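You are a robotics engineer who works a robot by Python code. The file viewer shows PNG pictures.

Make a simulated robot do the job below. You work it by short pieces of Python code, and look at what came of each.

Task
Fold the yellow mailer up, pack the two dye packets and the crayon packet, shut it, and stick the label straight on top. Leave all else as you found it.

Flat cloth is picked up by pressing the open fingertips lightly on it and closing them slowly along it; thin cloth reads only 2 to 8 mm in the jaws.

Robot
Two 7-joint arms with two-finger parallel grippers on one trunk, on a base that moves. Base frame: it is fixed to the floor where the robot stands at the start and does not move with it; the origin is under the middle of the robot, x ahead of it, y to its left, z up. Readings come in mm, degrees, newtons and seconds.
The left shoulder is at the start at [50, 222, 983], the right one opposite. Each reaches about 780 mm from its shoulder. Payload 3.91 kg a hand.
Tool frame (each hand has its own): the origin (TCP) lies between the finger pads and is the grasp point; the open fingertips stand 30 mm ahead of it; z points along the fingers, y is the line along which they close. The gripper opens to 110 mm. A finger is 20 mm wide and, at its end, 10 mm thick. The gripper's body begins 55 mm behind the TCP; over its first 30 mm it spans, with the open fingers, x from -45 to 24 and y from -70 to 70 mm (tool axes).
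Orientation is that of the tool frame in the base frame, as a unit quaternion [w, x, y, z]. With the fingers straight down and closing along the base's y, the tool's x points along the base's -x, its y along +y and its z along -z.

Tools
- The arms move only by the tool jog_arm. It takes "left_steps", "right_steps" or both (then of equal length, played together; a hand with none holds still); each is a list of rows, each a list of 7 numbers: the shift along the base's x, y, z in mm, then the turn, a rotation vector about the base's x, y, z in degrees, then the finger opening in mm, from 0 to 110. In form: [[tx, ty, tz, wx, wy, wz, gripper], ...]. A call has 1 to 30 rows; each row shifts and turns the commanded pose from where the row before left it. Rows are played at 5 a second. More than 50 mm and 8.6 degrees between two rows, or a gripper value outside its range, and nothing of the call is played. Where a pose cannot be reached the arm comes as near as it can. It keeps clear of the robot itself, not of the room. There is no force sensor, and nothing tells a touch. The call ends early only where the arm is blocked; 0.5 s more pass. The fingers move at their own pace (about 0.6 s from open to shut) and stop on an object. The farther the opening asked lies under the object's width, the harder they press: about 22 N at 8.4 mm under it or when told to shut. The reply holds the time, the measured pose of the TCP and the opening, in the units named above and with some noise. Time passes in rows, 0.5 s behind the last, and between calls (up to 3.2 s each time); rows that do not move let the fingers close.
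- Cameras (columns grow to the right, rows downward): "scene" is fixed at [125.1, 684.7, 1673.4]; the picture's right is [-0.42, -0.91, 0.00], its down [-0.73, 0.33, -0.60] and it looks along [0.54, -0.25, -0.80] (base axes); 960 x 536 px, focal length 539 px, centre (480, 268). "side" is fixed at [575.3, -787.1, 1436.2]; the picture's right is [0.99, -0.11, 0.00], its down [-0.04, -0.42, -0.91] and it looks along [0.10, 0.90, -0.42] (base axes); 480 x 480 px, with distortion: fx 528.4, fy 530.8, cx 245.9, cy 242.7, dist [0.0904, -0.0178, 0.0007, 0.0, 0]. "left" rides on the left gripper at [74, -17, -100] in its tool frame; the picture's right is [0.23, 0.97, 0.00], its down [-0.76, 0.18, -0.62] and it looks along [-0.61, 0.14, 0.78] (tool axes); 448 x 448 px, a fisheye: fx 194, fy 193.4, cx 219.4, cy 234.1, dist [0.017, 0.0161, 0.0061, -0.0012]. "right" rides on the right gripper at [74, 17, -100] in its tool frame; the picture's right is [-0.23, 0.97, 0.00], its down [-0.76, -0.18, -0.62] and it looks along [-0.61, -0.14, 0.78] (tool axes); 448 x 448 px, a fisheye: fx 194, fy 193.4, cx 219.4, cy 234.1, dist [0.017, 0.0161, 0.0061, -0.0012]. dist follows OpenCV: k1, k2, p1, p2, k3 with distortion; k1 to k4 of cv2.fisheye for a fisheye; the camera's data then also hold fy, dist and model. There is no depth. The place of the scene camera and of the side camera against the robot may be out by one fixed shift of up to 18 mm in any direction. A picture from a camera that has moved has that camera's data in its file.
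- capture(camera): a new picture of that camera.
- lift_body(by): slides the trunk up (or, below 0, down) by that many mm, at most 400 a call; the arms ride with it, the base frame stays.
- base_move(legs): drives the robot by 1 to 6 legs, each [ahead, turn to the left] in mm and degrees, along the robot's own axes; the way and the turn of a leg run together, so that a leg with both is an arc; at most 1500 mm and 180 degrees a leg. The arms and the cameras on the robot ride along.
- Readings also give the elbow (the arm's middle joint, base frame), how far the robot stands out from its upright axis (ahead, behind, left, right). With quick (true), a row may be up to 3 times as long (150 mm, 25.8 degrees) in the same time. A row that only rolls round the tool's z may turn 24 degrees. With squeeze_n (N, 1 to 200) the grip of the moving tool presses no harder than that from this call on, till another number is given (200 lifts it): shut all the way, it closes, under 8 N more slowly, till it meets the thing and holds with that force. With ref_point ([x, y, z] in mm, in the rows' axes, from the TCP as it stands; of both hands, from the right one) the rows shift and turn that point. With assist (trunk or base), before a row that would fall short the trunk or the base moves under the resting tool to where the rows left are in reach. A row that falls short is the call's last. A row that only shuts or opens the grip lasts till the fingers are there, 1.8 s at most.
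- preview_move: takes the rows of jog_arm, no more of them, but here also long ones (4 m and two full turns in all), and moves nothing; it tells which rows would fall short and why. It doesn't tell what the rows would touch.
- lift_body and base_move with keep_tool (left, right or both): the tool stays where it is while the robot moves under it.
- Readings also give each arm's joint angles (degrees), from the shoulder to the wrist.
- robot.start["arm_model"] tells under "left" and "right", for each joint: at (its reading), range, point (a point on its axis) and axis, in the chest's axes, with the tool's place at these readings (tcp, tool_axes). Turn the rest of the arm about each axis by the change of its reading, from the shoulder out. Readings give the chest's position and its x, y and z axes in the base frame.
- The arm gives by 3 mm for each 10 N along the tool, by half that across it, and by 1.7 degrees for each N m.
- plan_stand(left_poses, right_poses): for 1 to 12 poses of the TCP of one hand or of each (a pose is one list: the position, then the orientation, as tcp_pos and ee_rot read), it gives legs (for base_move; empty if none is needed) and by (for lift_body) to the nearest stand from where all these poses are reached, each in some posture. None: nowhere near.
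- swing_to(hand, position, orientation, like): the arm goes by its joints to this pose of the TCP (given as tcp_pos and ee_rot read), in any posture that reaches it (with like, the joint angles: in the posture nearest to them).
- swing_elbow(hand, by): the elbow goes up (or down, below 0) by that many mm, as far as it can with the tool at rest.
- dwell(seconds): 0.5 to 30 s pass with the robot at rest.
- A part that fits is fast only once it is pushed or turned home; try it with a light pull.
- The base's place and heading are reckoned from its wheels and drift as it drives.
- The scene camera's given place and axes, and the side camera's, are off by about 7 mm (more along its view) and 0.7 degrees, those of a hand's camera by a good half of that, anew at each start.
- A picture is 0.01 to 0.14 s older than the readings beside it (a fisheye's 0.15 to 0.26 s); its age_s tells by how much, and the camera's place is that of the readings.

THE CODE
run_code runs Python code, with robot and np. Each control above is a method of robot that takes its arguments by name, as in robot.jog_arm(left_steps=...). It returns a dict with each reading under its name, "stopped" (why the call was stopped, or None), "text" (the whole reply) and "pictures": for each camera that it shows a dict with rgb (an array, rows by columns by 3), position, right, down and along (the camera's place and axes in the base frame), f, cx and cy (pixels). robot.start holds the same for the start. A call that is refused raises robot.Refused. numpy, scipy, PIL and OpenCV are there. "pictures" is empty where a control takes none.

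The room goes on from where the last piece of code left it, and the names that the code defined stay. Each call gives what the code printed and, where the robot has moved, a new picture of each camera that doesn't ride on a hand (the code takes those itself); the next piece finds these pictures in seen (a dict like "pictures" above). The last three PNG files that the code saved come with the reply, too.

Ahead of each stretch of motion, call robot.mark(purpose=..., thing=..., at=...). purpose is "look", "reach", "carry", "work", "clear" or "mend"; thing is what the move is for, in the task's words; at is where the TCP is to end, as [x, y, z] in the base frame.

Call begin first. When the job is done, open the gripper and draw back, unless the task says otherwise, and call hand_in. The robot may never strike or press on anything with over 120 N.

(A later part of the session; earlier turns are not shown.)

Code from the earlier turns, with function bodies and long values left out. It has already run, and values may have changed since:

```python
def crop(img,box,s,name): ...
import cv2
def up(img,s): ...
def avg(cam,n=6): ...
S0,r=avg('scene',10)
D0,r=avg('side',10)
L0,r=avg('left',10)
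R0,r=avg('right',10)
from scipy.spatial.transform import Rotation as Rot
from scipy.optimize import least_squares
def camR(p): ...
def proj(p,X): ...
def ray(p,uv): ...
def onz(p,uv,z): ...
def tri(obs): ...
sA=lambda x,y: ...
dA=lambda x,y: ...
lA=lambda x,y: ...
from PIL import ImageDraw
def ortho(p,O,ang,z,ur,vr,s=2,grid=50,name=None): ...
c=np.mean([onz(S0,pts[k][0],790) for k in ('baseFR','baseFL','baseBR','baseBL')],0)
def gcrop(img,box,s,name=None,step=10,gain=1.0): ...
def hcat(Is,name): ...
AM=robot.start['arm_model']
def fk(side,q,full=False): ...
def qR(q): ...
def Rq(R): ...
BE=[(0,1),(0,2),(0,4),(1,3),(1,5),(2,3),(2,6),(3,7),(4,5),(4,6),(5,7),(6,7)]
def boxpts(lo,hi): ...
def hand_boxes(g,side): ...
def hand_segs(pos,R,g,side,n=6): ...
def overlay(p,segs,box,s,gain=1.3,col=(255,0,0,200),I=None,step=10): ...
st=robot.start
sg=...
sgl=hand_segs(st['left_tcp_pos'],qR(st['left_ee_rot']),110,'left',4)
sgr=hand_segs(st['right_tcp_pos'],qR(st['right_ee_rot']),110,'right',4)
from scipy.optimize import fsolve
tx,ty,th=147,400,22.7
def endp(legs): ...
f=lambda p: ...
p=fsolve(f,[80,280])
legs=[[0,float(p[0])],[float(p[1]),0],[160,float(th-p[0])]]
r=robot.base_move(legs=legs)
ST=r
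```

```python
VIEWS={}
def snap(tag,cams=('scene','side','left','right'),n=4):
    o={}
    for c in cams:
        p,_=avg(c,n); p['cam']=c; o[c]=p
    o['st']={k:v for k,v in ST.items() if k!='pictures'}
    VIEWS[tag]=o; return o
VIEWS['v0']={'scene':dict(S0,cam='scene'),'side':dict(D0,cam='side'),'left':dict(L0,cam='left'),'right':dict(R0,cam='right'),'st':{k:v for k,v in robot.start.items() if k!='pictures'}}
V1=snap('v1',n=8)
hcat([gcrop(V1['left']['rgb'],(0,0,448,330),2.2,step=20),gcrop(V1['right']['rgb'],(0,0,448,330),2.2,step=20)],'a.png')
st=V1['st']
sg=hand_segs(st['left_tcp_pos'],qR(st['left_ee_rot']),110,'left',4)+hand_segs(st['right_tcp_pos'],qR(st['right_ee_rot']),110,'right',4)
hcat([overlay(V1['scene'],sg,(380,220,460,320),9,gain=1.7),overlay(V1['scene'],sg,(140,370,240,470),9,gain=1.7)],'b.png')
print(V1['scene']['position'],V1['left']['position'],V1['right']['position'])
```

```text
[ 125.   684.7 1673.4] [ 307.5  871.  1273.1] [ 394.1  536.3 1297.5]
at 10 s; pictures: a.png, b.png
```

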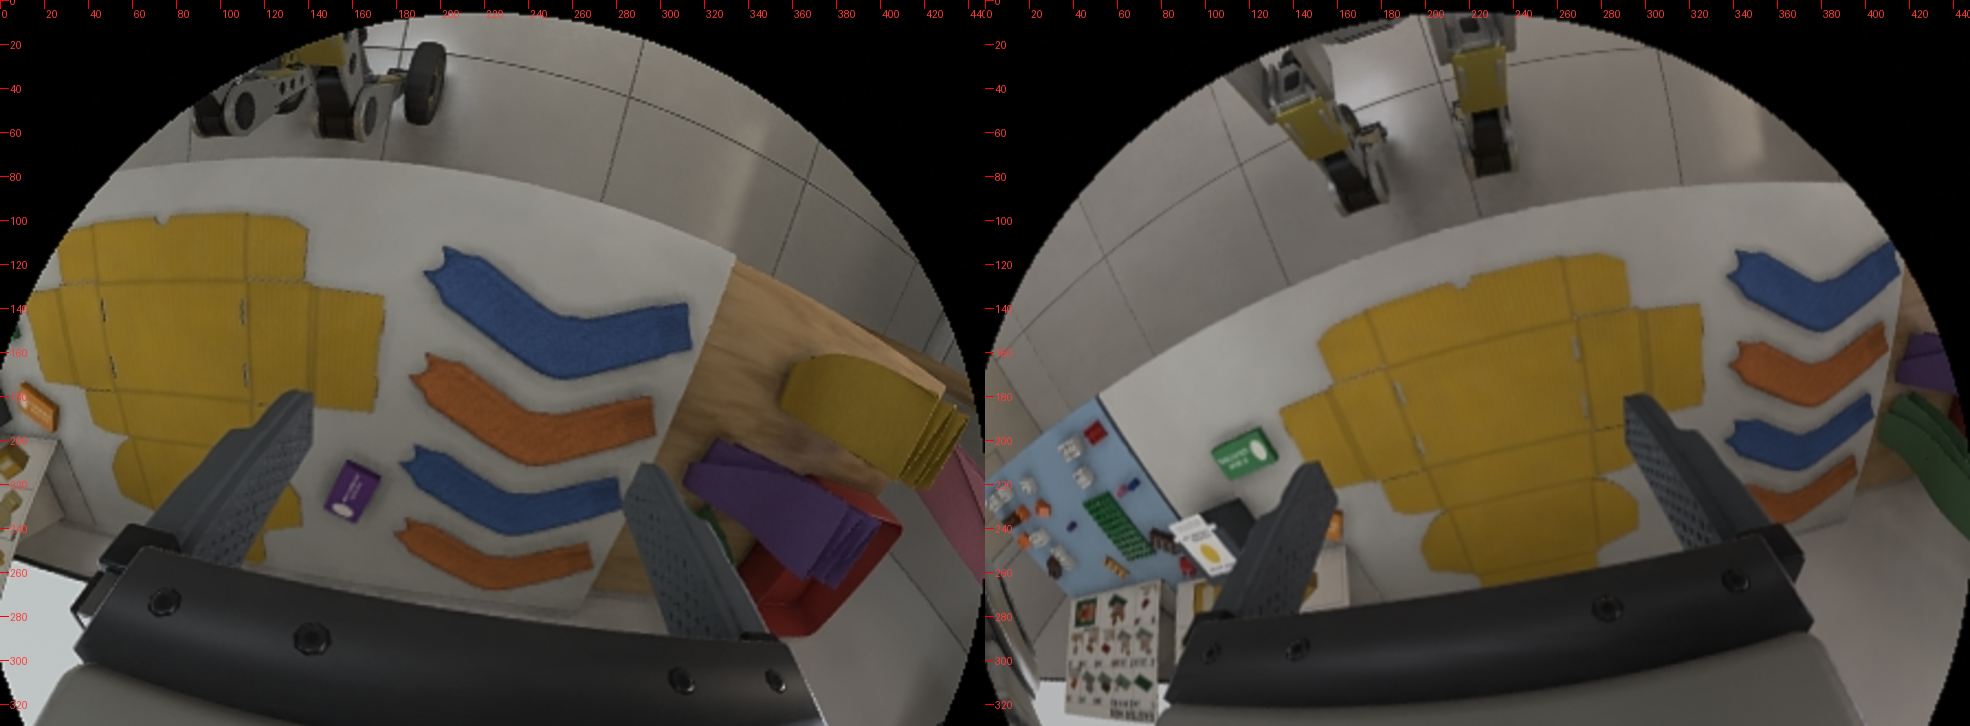

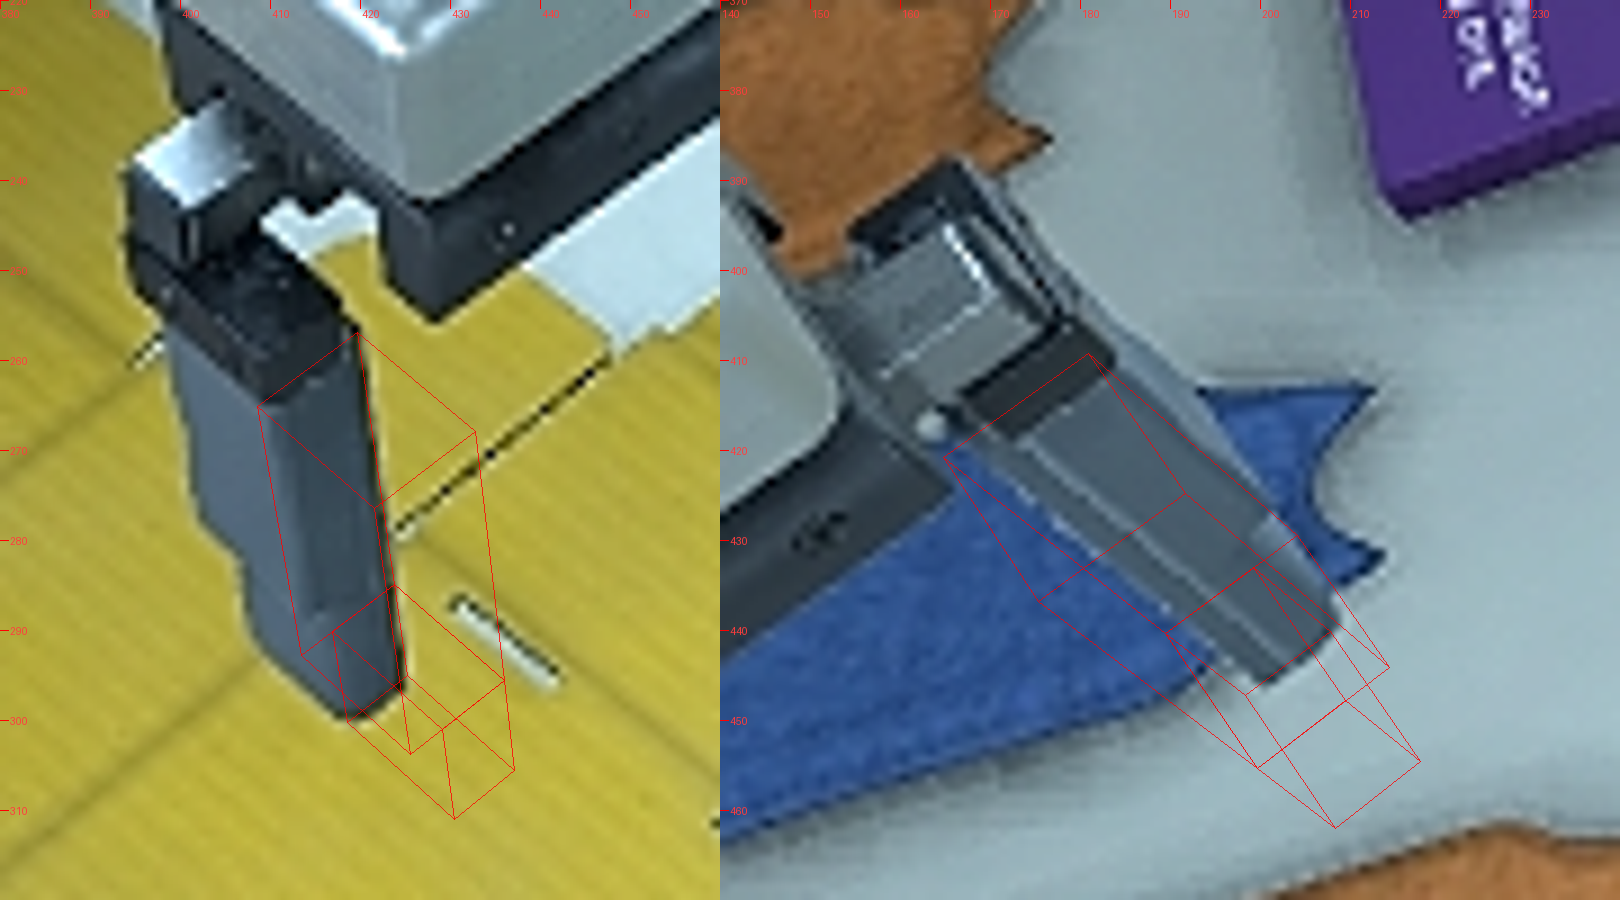

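```python
def orthoarr(p,O,ang,z,ur,vr,s):
    return np.array(ortho(p,O,ang,z,ur,vr,s,0)).astype(np.float32)
def yel(im):
    r,g,b=im[...,0],im[...,1],im[...,2]
    return np.clip(((r+g)/2-b)/(r+g+b+20)*5,-0.2,1.5).astype(np.float32)
def uv2w(O,ang,z,u,v):
    a=np.radians(ang); return np.array([O[0]+u*np.cos(a)-v*np.sin(a),O[1]+u*np.sin(a)+v*np.cos(a),z])
# corners in scene-ortho coordinates (z=790, 23 deg)
px=[(232,901),(233,655),(1190,909),(1193,665),(388,1018),(1031,1020),(710,1035),(388,917),(1031,921),(392,642),(1036,648),(392,543),(1037,551),(414,305),(1021,312),(414,400),(1021,402),(545,145),(890,145),(538,258),(900,262),(520,513),(908,516),(520,850),(905,853),(521,710),(906,713)]
FP=[(460-y/1.7,420-x/1.7) for x,y in px]
UR,VR=(-260,460),(-400,400); sO=2
T0=yel(orthoarr(S0,c,23,790,UR,VR,sO))
def ij(u,v): return (UR[1]-u)*sO,(VR[1]-v)*sO
def subpix(M):
    _,mx,_,(x,y)=cv2.minMaxLoc(M)
    if 0<x<M.shape[1]-1 and 0<y<M.shape[0]-1:
        dx=(M[y,x-1]-M[y,x+1])/(2*(M[y,x-1]-2*M[y,x]+M[y,x+1])); dy=(M[y-1,x]-M[y+1,x])/(2*(M[y-1,x]-2*M[y,x]+M[y+1,x]))
        return x+dx,y+dy,mx
    return x,y,0
def match(p,O,ang,z,rad=25,hw=22,blur=2.0,scale=1.0,thr=0.9):
    # template scaled by 'scale' (true size / template size)
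    A=yel(orthoarr(p,O,ang,z,(UR[0]*scale,UR[1]*scale),(VR[0]*scale,VR[1]*scale),sO/scale)); Tb=cv2.GaussianBlur(T0,(0,0),blur); A=cv2.GaussianBlur(A,(0,0),1.0)
    out={}
    for k,(u,v) in enumerate(FP):
        i,j=[int(round(t)) for t in ij(u,v)]; h=hw*sO; R=(hw+rad)*sO
        if i-R<0 or j-R<0: continue
        M=cv2.matchTemplate(A[i-R:i+R+1,j-R:j+R+1],Tb[i-h:i+h+1,j-h:j+h+1],cv2.TM_CCOEFF_NORMED)
        x,y,m=subpix(M)
        if m>thr:
            du=-(y-rad*sO)/sO; dv=-(x-rad*sO)/sO
            out[k]=(proj(p,uv2w(O,ang,z,(u+du)*scale,(v+dv)*scale))[0],round(du,1),round(dv,1),round(m,2))
    return out
OBS={}
OBS[('v0','scene')]={k:(proj(S0,uv2w(c,23,790,u,v))[0],0,0,1) for k,(u,v) in enumerate(FP)}
for key,z in ((('v0','side'),790),(('v0','left'),805),(('v0','right'),805),(('v1','left'),805),(('v1','right'),805)):
    OBS[key]=match(VIEWS[key[0]][key[1]],c,23,z,rad=30)
    print(key,{k:(float(v[1]),float(v[2]),round(float(v[3]),2)) for k,v in OBS[key].items()})
```

```text
('v0', 'side') {0: (-14.600000381469727, -14.699999809265137, 0.97), 1: (-20.100000381469727, -15.800000190734863, 0.96), 2: (-16.100000381469727, -0.800000011920929, 0.99), 3: (-18.100000381469727, 0.30000001192092896, 0.99), 4: (-14.300000190734863, -11.199999809265137, 0.98), 5: (-15.800000190734863, -1.899999976158142, 0.99), 6: (-14.699999809265137, -4.800000190734863, 0.98), 7: (-16.700000762939453, -12.399999618530273, 0.96), 8: (-16.0, -1.7999999523162842, 0.98), 9: (-21.299999237060547, -14.0, 0.96), 10: (-17.600000381469727, -2.9000000953674316, 0.97), 11: (-20.5, -11.699999809265137, 0.96), 12: (-20.899999618530273, -2.700000047683716, 0.99), 13: (-24.200000762939453, -12.100000381469727, 0.96), 14: (-23.200000762939453, -2.9000000953674316, 0.99), 15: (-24.200000762939453, -13.0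, 0.97), 16: (-22.0, -3.5, 0.98), 17: (-25.600000381469727, -9.800000190734863, 0.95), 18: (-25.799999237060547, -4.900000095367432, 0.99), 19: (-25.399999618530273, -12.399999618530273, 0.96), 20: (-23.5, -5.900000095367432, 0.99), 21: (-21.700000762939453, -12.800000190734863, 0.92), 22: (-19.600000381469727, -5.400000095367432, 0.91)}
('v0', 'left') {0: (-16.700000762939453, -1.0, 0.99), 1: (-15.899999618530273, -1.2000000476837158, 0.98), 2: (-20.5, -3.0999999046325684, 1.0), 4: (-16.399999618530273, -0.699999988079071, 1.0), 5: (-20.100000381469727, -2.4000000953674316, 1.0), 6: (-18.700000762939453, -1.899999976158142, 1.0), 7: (-17.200000762939453, -0.699999988079071, 0.97), 8: (-20.200000762939453, -2.9000000953674316, 0.98), 24: (-19.899999618530273, -2.5, 0.98)}
('v0', 'right') {5: (-24.200000762939453, -0.4000000059604645, 0.99), 6: (-22.299999237060547, -4.599999904632568, 0.98), 8: (-25.5, -0.0, 0.97), 9: (-20.600000381469727, 10.5, 0.99), 11: (-21.5, 25.0, 0.96), 24: (-26.100000381469727, -0.8999999761581421, 0.92)}
('v1', 'left') {15: (-27.399999618530273, 0.800000011920929, 0.97)}
('v1', 'right') {2: (-27.700000762939453, 13.300000190734863, 0.99), 4: (-28.100000381469727, 1.899999976158142, 0.99), 5: (-27.0, 10.399999618530273, 1.0), 6: (-27.200000762939453, 5.699999809265137, 1.0), 8: (-28.100000381469727, 11.0, 0.99)}
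at 10 s; pictures: none, as the robot has not moved
```

```python
c2=uv2w(c,23,790,-25,5)
for key,z in ((('v0','left'),805),(('v0','right'),805),(('v1','left'),805),(('v1','right'),805)):
    OBS[key]=match(VIEWS[key[0]][key[1]],c2,23,z,rad=22,thr=0.955)
    print(key,{k:(round(float(v[1]),1),round(float(v[2]),1),round(float(v[3]),2)) for k,v in OBS[key].items()})
hcat([ortho(V1['left'],c2,23,805,(-230,420),(-400,400),1.2),ortho(V1['right'],c2,23,805,(-230,420),(-400,400),1.2)],'a.png')
```

```text
('v0', 'left') {0: (8.3, -6.0, 0.99), 1: (9.1, -6.2, 0.98), 2: (4.5, -8.1, 1.0), 4: (8.6, -5.7, 1.0), 5: (4.9, -7.4, 1.0), 6: (6.3, -6.9, 1.0), 7: (7.8, -5.7, 0.97), 8: (4.8, -7.9, 0.98), 24: (5.1, -7.5, 0.98)}
('v0', 'right') {5: (0.8, -5.4, 0.99), 6: (2.7, -9.6, 0.98), 8: (-0.5, -5.0, 0.97), 12: (-8.5, -3.7, 0.97), 15: (-7.5, -13.5, 0.98), 18: (-16.5, -3.2, 0.96), 20: (-16.1, -7.6, 0.97)}
('v1', 'left') {0: (-5.2, -5.3, 1.0), 1: (-7.6, -6.7, 0.99), 3: (-8.6, -1.6, 0.98), 4: (-5.0, -4.3, 1.0), 5: (-6.1, -2.6, 0.96), 6: (-5.1, -3.1, 1.0), 7: (-5.4, -4.5, 0.99), 8: (-6.2, -1.7, 0.99), 10: (-8.0, -2.2, 0.99), 12: (-8.6, -2.8, 0.98), 13: (-9.5, -6.9, 0.99), 14: (-9.7, -3.2, 0.98), 15: (-2.4, -4.2, 0.97), 16: (-8.9, -3.5, 0.99), 17: (-11.3, -6.1, 0.98), 22: (-8.5, -2.4, 0.97)}
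('v1', 'right') {0: (-5.7, -4.6, 0.99), 1: (-11.9, -4.7, 0.99), 2: (-2.7, 8.3, 0.99), 4: (-3.1, -3.1, 0.99), 5: (-2.0, 5.4, 1.0), 6: (-2.2, 0.7, 1.0), 7: (-5.3, -2.8, 0.99), 8: (-3.1, 6.0, 0.99), 10: (-9.5, 8.1, 0.99), 12: (-12.2, 8.6, 0.99), 13: (-19.0, -1.7, 0.99), 14: (-17.9, 10.0, 0.99), 15: (-15.6, -1.8, 0.99), 16: (-14.4, 9.6, 0.99), 19: (-20.6, 0.3, 0.98), 20: (-18.8, 8.1, 0.98), 24: (-4.8, 4.4, 0.97), 26: (-7.4, 5.0, 0.96)}
at 10 s; pictures: a.png
```

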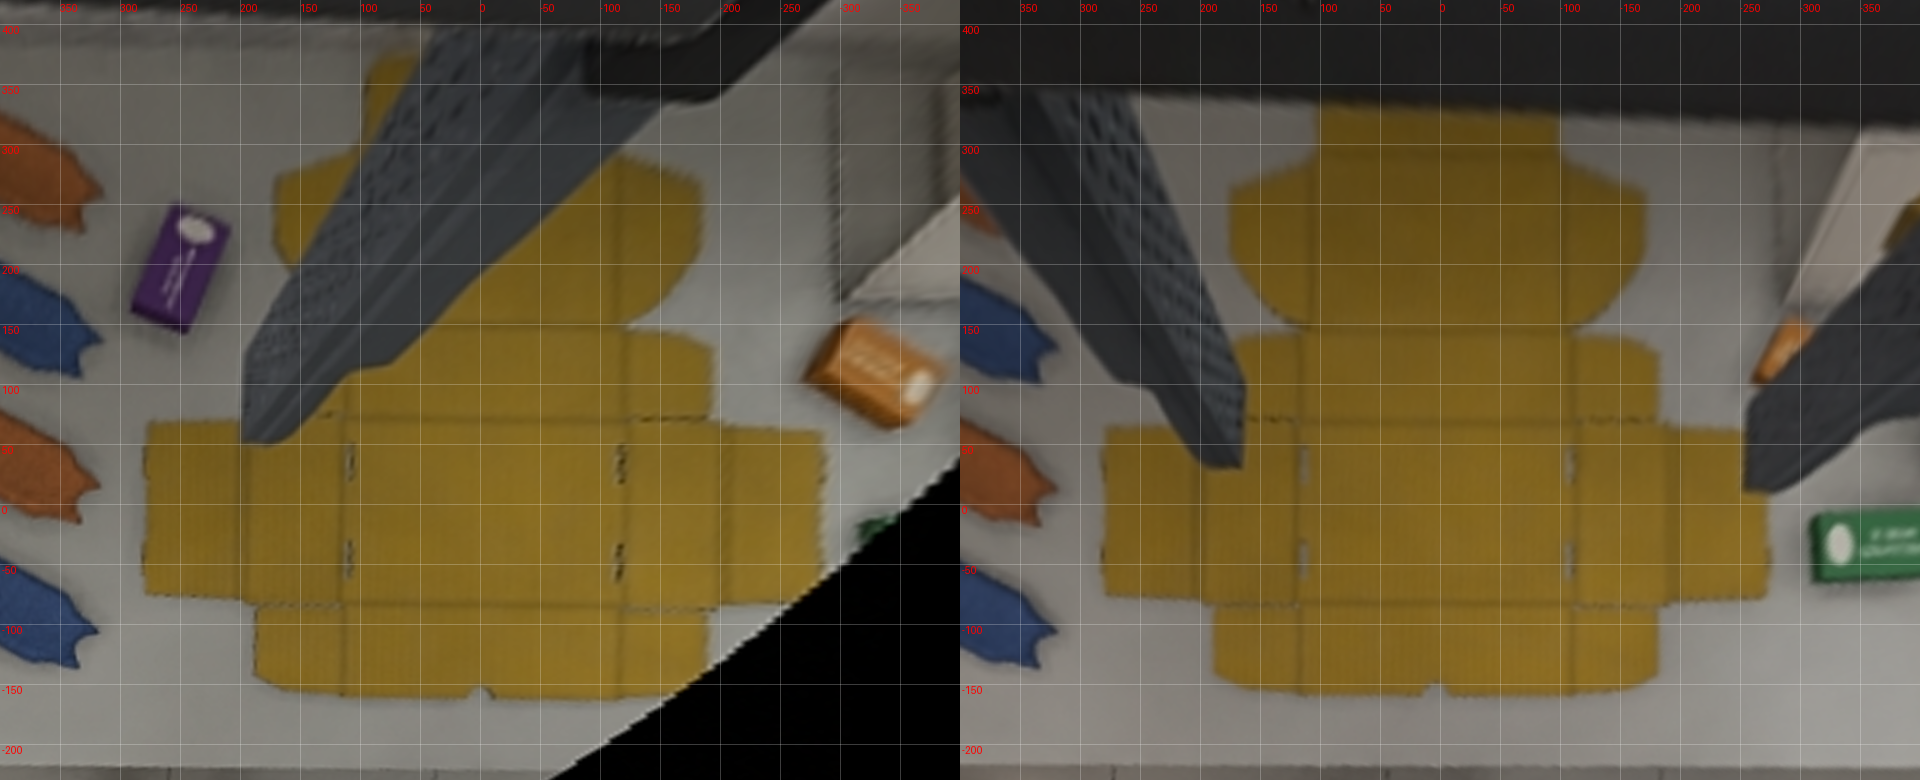

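```python
def avg(cam,n=6):
    ps=[robot.capture(camera=cam)['pictures'][cam] for i in range(n)]
    p=dict(ps[-1]); p['rgb']=np.clip(np.mean([q['rgb'].astype(float) for q in ps],0)+0.5,0,255).astype(np.uint8)
    for k in ('position','right','down','along'): p[k]=np.mean([q[k] for q in ps],0)
    return p,None
V1=snap('v1',n=10)
for k in (('v0','right'),):
    for j in (12,15,18,20): OBS[k].pop(j,None)
for j in (13,14,15,16,17): OBS[('v1','left')].pop(j,None)
OBS[('v1','right')].pop(1,None); OBS[('v1','right')].pop(2,None)
def corr(p,d):
    q=dict(p); R=camR(p); q['position']=np.array(p['position'])+R.T@d[:3]
    R2=Rot.from_rotvec(np.radians(d[3:6])).as_matrix()@R
    q['right'],q['down'],q['along']=R2; return q
def planar(p,d,cen=np.array([600,600,0.])):
    Rz=Rot.from_euler('z',d[2],degrees=True).as_matrix(); q=dict(p)
    q['position']=Rz@(np.array(p['position'])-cen)+cen+[d[0],d[1],0]
    for k in ('right','down','along'): q[k]=Rz@p[k]
    return q
def planarX(X,d,cen=np.array([600,600,0.])):
    return Rot.from_euler('z',d[2],degrees=True).as_matrix()@(X-cen)+cen+[d[0],d[1],0]
def toolX(st,side,x): return np.array(st[side+'_tcp_pos'])+qR(st[side+'_ee_rot'])@np.array(x,float)
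FO=[('v0','scene','right',(-10,65,30),(766.8,290.3)),('v0','scene','right',(10,65,30),(776.5,300.2)),
('v0','scene','left',(10,65,30),(537.8,387.2)),('v0','scene','left',(10,55,30),(544,384.2)),('v0','scene','left',(-10,65,30),(530.5,374.5)),
('v0','side','left',(10,-65,30),(99.7,218.7)),('v0','side','left',(-10,-65,30),(108.8,218.4)),('v0','side','left',(-10,55,30),(115.4,200.3)),
('v0','side','right',(10,-65,30),(39.7,295)),('v0','side','right',(-10,-65,30),(53.3,294.3)),('v0','side','right',(10,55,30),(56.7,261)),('v0','side','right',(-10,55,30),(68.5,260.4)),
('v1','scene','right',(10,65,30),(418.5,300.7)),('v1','scene','right',(10,55,30),(425.2,296.8)),('v1','scene','right',(-10,65,30),(407.6,290.3))]
HO={'left':[((10,-55,30),(142.6,179)),((-10,-55,30),(142.6,201.5)),((10,55,30),(291.5,210.2)),((-10,55,30),(282.3,229.3))],
    'right':[((10,-55,30),(151,209.2)),((-10,-55,30),(160,228.3)),((10,55,30),(290,180)),((-10,55,30),(291.2,201.5))]}
MOUNT={'left':dict(position=np.array([74,-17,-100.])),'right':dict(position=np.array([74,17,-100.]))}
for s in MOUNT:
    p=V1[s]; R=qR(V1['st'][s+'_ee_rot']); m=dict(p); m.pop('rgb')
    m['position']=MOUNT[s]['position']
    for k in ('right','down','along'): m[k]=R.T@p[k]
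    print(s,(R.T@(p['position']-np.array(V1['st'][s+'_tcp_pos']))).round(2).tolist(),[m[k].round(3).tolist() for k in ('right','down','along')])
    MOUNT[s]=m
CI={'scene':0,'side':6,'left':12,'right':18}
def cam_of(x,view,cam):
    p=corr(VIEWS[view][cam],x[CI[cam]:CI[cam]+6])
    if view=='v0' or cam in('scene','side'): p=planar(p,x[24:27])
    return p
def resid(x,verbose=False):
    zt=x[27]; PP=x[28:].reshape(-1,2); res=[]
    for (view,cam),ob in OBS.items():
        p=cam_of(x,view,cam); ks=list(ob)
        if not ks: continue
        e=proj(p,np.c_[PP[ks],np.full(len(ks),zt)])-np.array([ob[k][0] for k in ks])
        if verbose: print(view,cam,len(ks),np.sqrt((e**2).mean()).round(2))
        res.append(e.ravel()/0.4)
    for view,cam,side,xt,uv in FO:
        X=toolX(VIEWS[view]['st'],side,xt)
        if view=='v0': X=planarX(X,x[24:27])
        e=proj(cam_of(x,view,cam),X)[0]-uv
        if verbose: print('  ',view,cam,side,e)
        res.append(e/0.8)
    for s in HO:
        e=proj(corr(MOUNT[s],x[CI[s]:CI[s]+6]),[a for a,b in HO[s]])-np.array([b for a,b in HO[s]])
        if verbose: print('  hand',s,e.ravel())
        res.append(e.ravel()/1.0)
    sg=np.array([12,12,14,.6,.6,.6]*2+[2.5,2.5,5,.4,.4,.4]*2+[15,15,1.5])
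    res.append(x[:27]/sg)
    return np.concatenate(res)
x0=np.r_[np.zeros(27),805,np.array([uv2w(c2,23,0,u,v)[:2] for u,v in FP]).ravel()]
sol=least_squares(resid,x0,loss='soft_l1'); XB=sol.x; resid(XB,True)
np.set_printoptions(precision=2)
print(XB[:24].reshape(4,6),XB[24:28]); C=np.linalg.inv(sol.jac.T@sol.jac); print(np.sqrt(np.diag(C))[:30])
```

```text
left [74.05, -15.51, -98.54] [[0.227, 0.974, -0.003], [-0.762, 0.176, -0.624], [-0.607, 0.143, 0.782]]
right [73.8, 18.96, -100.0] [[-0.228, 0.974, -0.0], [-0.761, -0.178, -0.623], [-0.607, -0.142, 0.782]]
v0 scene 27 0.08
v0 side 23 0.16
v0 left 9 0.12
v0 right 3 0.16
v1 left 11 0.14
v1 right 16 0.14
   v0 scene right [ 0.3 -0.5]
   v0 scene right [ 0.2 -0.1]
   v0 scene left [-0.6 -0. ]
   v0 scene left [-0.3  0.1]
   v0 scene left [-0.2  0.3]
   v0 side left [-0.1  0.1]
   v0 side left [-0.  0.]
   v0 side left [-0.2 -0. ]
   v0 side right [ 0.  -0.2]
   v0 side right [-0.2 -0.3]
   v0 side right [ 0.1 -0.1]
   v0 side right [ 0.  -0.1]
   v1 scene right [0.7 0.4]
   v1 scene right [ 0.7 -0.9]
   v1 scene right [0.1 0.3]
  hand left [ 0.7 -0.8 -0.   1.3  0.2 -0.8 -0.9  0.5]
  hand right [ 0.5 -0.3  1.  -0.4 -0.3  0.3 -0.5  1.5]
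[[ 4.41 -0.17 -2.72  0.26 -0.5   0.11]
 [ 2.91 -0.82 -6.59 -0.29  0.17 -0.09]
 [ 0.72  0.04 11.53 -0.31 -0.02  0.26]
 [ 0.28  0.23  0.55  0.3   0.3   0.07]] [-10.29   1.64   0.34 797.71]
[2.24 2.31 1.63 0.17 0.15 0.1  3.39 2.06 5.37 0.09 0.11 0.1  0.54 0.74 0.8  0.16 0.1  0.1  0.69 0.72 0.9  0.18 0.14 0.1  1.03 1.04 0.13 1.02 1.23 0.87]
at 10 s; pictures: none, as the robot has not moved
```

```python
for i in range(4):
    p=robot.capture(camera='left')['pictures']['left']; print(p['position'],p['along'].round(4).tolist(),p['age_s'])
print(open('now.json').read()[:600])
PP=XB[28:].reshape(-1,2); ZT=XB[27]
cen=PP[[23,24,25,26]].mean(0)
d=(PP[0]+PP[1]+PP[4]+PP[13])-(PP[2]+PP[3]+PP[5]+PP[14]); ANG=np.degrees(np.arctan2(d[1],d[0]))-90
print(cen,ANG)
SC=cam_of(XB,'v0','scene')
I=ortho(SC,cen,ANG,ZT,(-170,170),(-300,10),5,10,'a.png')
I=ortho(SC,cen,ANG,ZT,(140,400),(-200,200),4,10,'b.png')
I=ortho(SC,cen,ANG,ZT,(-230,110),(-10,300),5,10,'c.png')
```

```text
[ 307.5  871.  1273.1] [0.5206, 0.3423, -0.7821] 0.18
[ 307.5  871.  1273.1] [0.5206, 0.3423, -0.7821] 0.18
[ 307.5  871.  1273.1] [0.5206, 0.3423, -0.7821] 0.18
[ 307.5  871.  1273.1] [0.5206, 0.3423, -0.7821] 0.18
{"scene": "pics/050_scene", "side": "pics/050_side"}
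[603.44 593.5 ] 22.696186655625866
at 10 s; pictures: a.png, b.png, c.png
```

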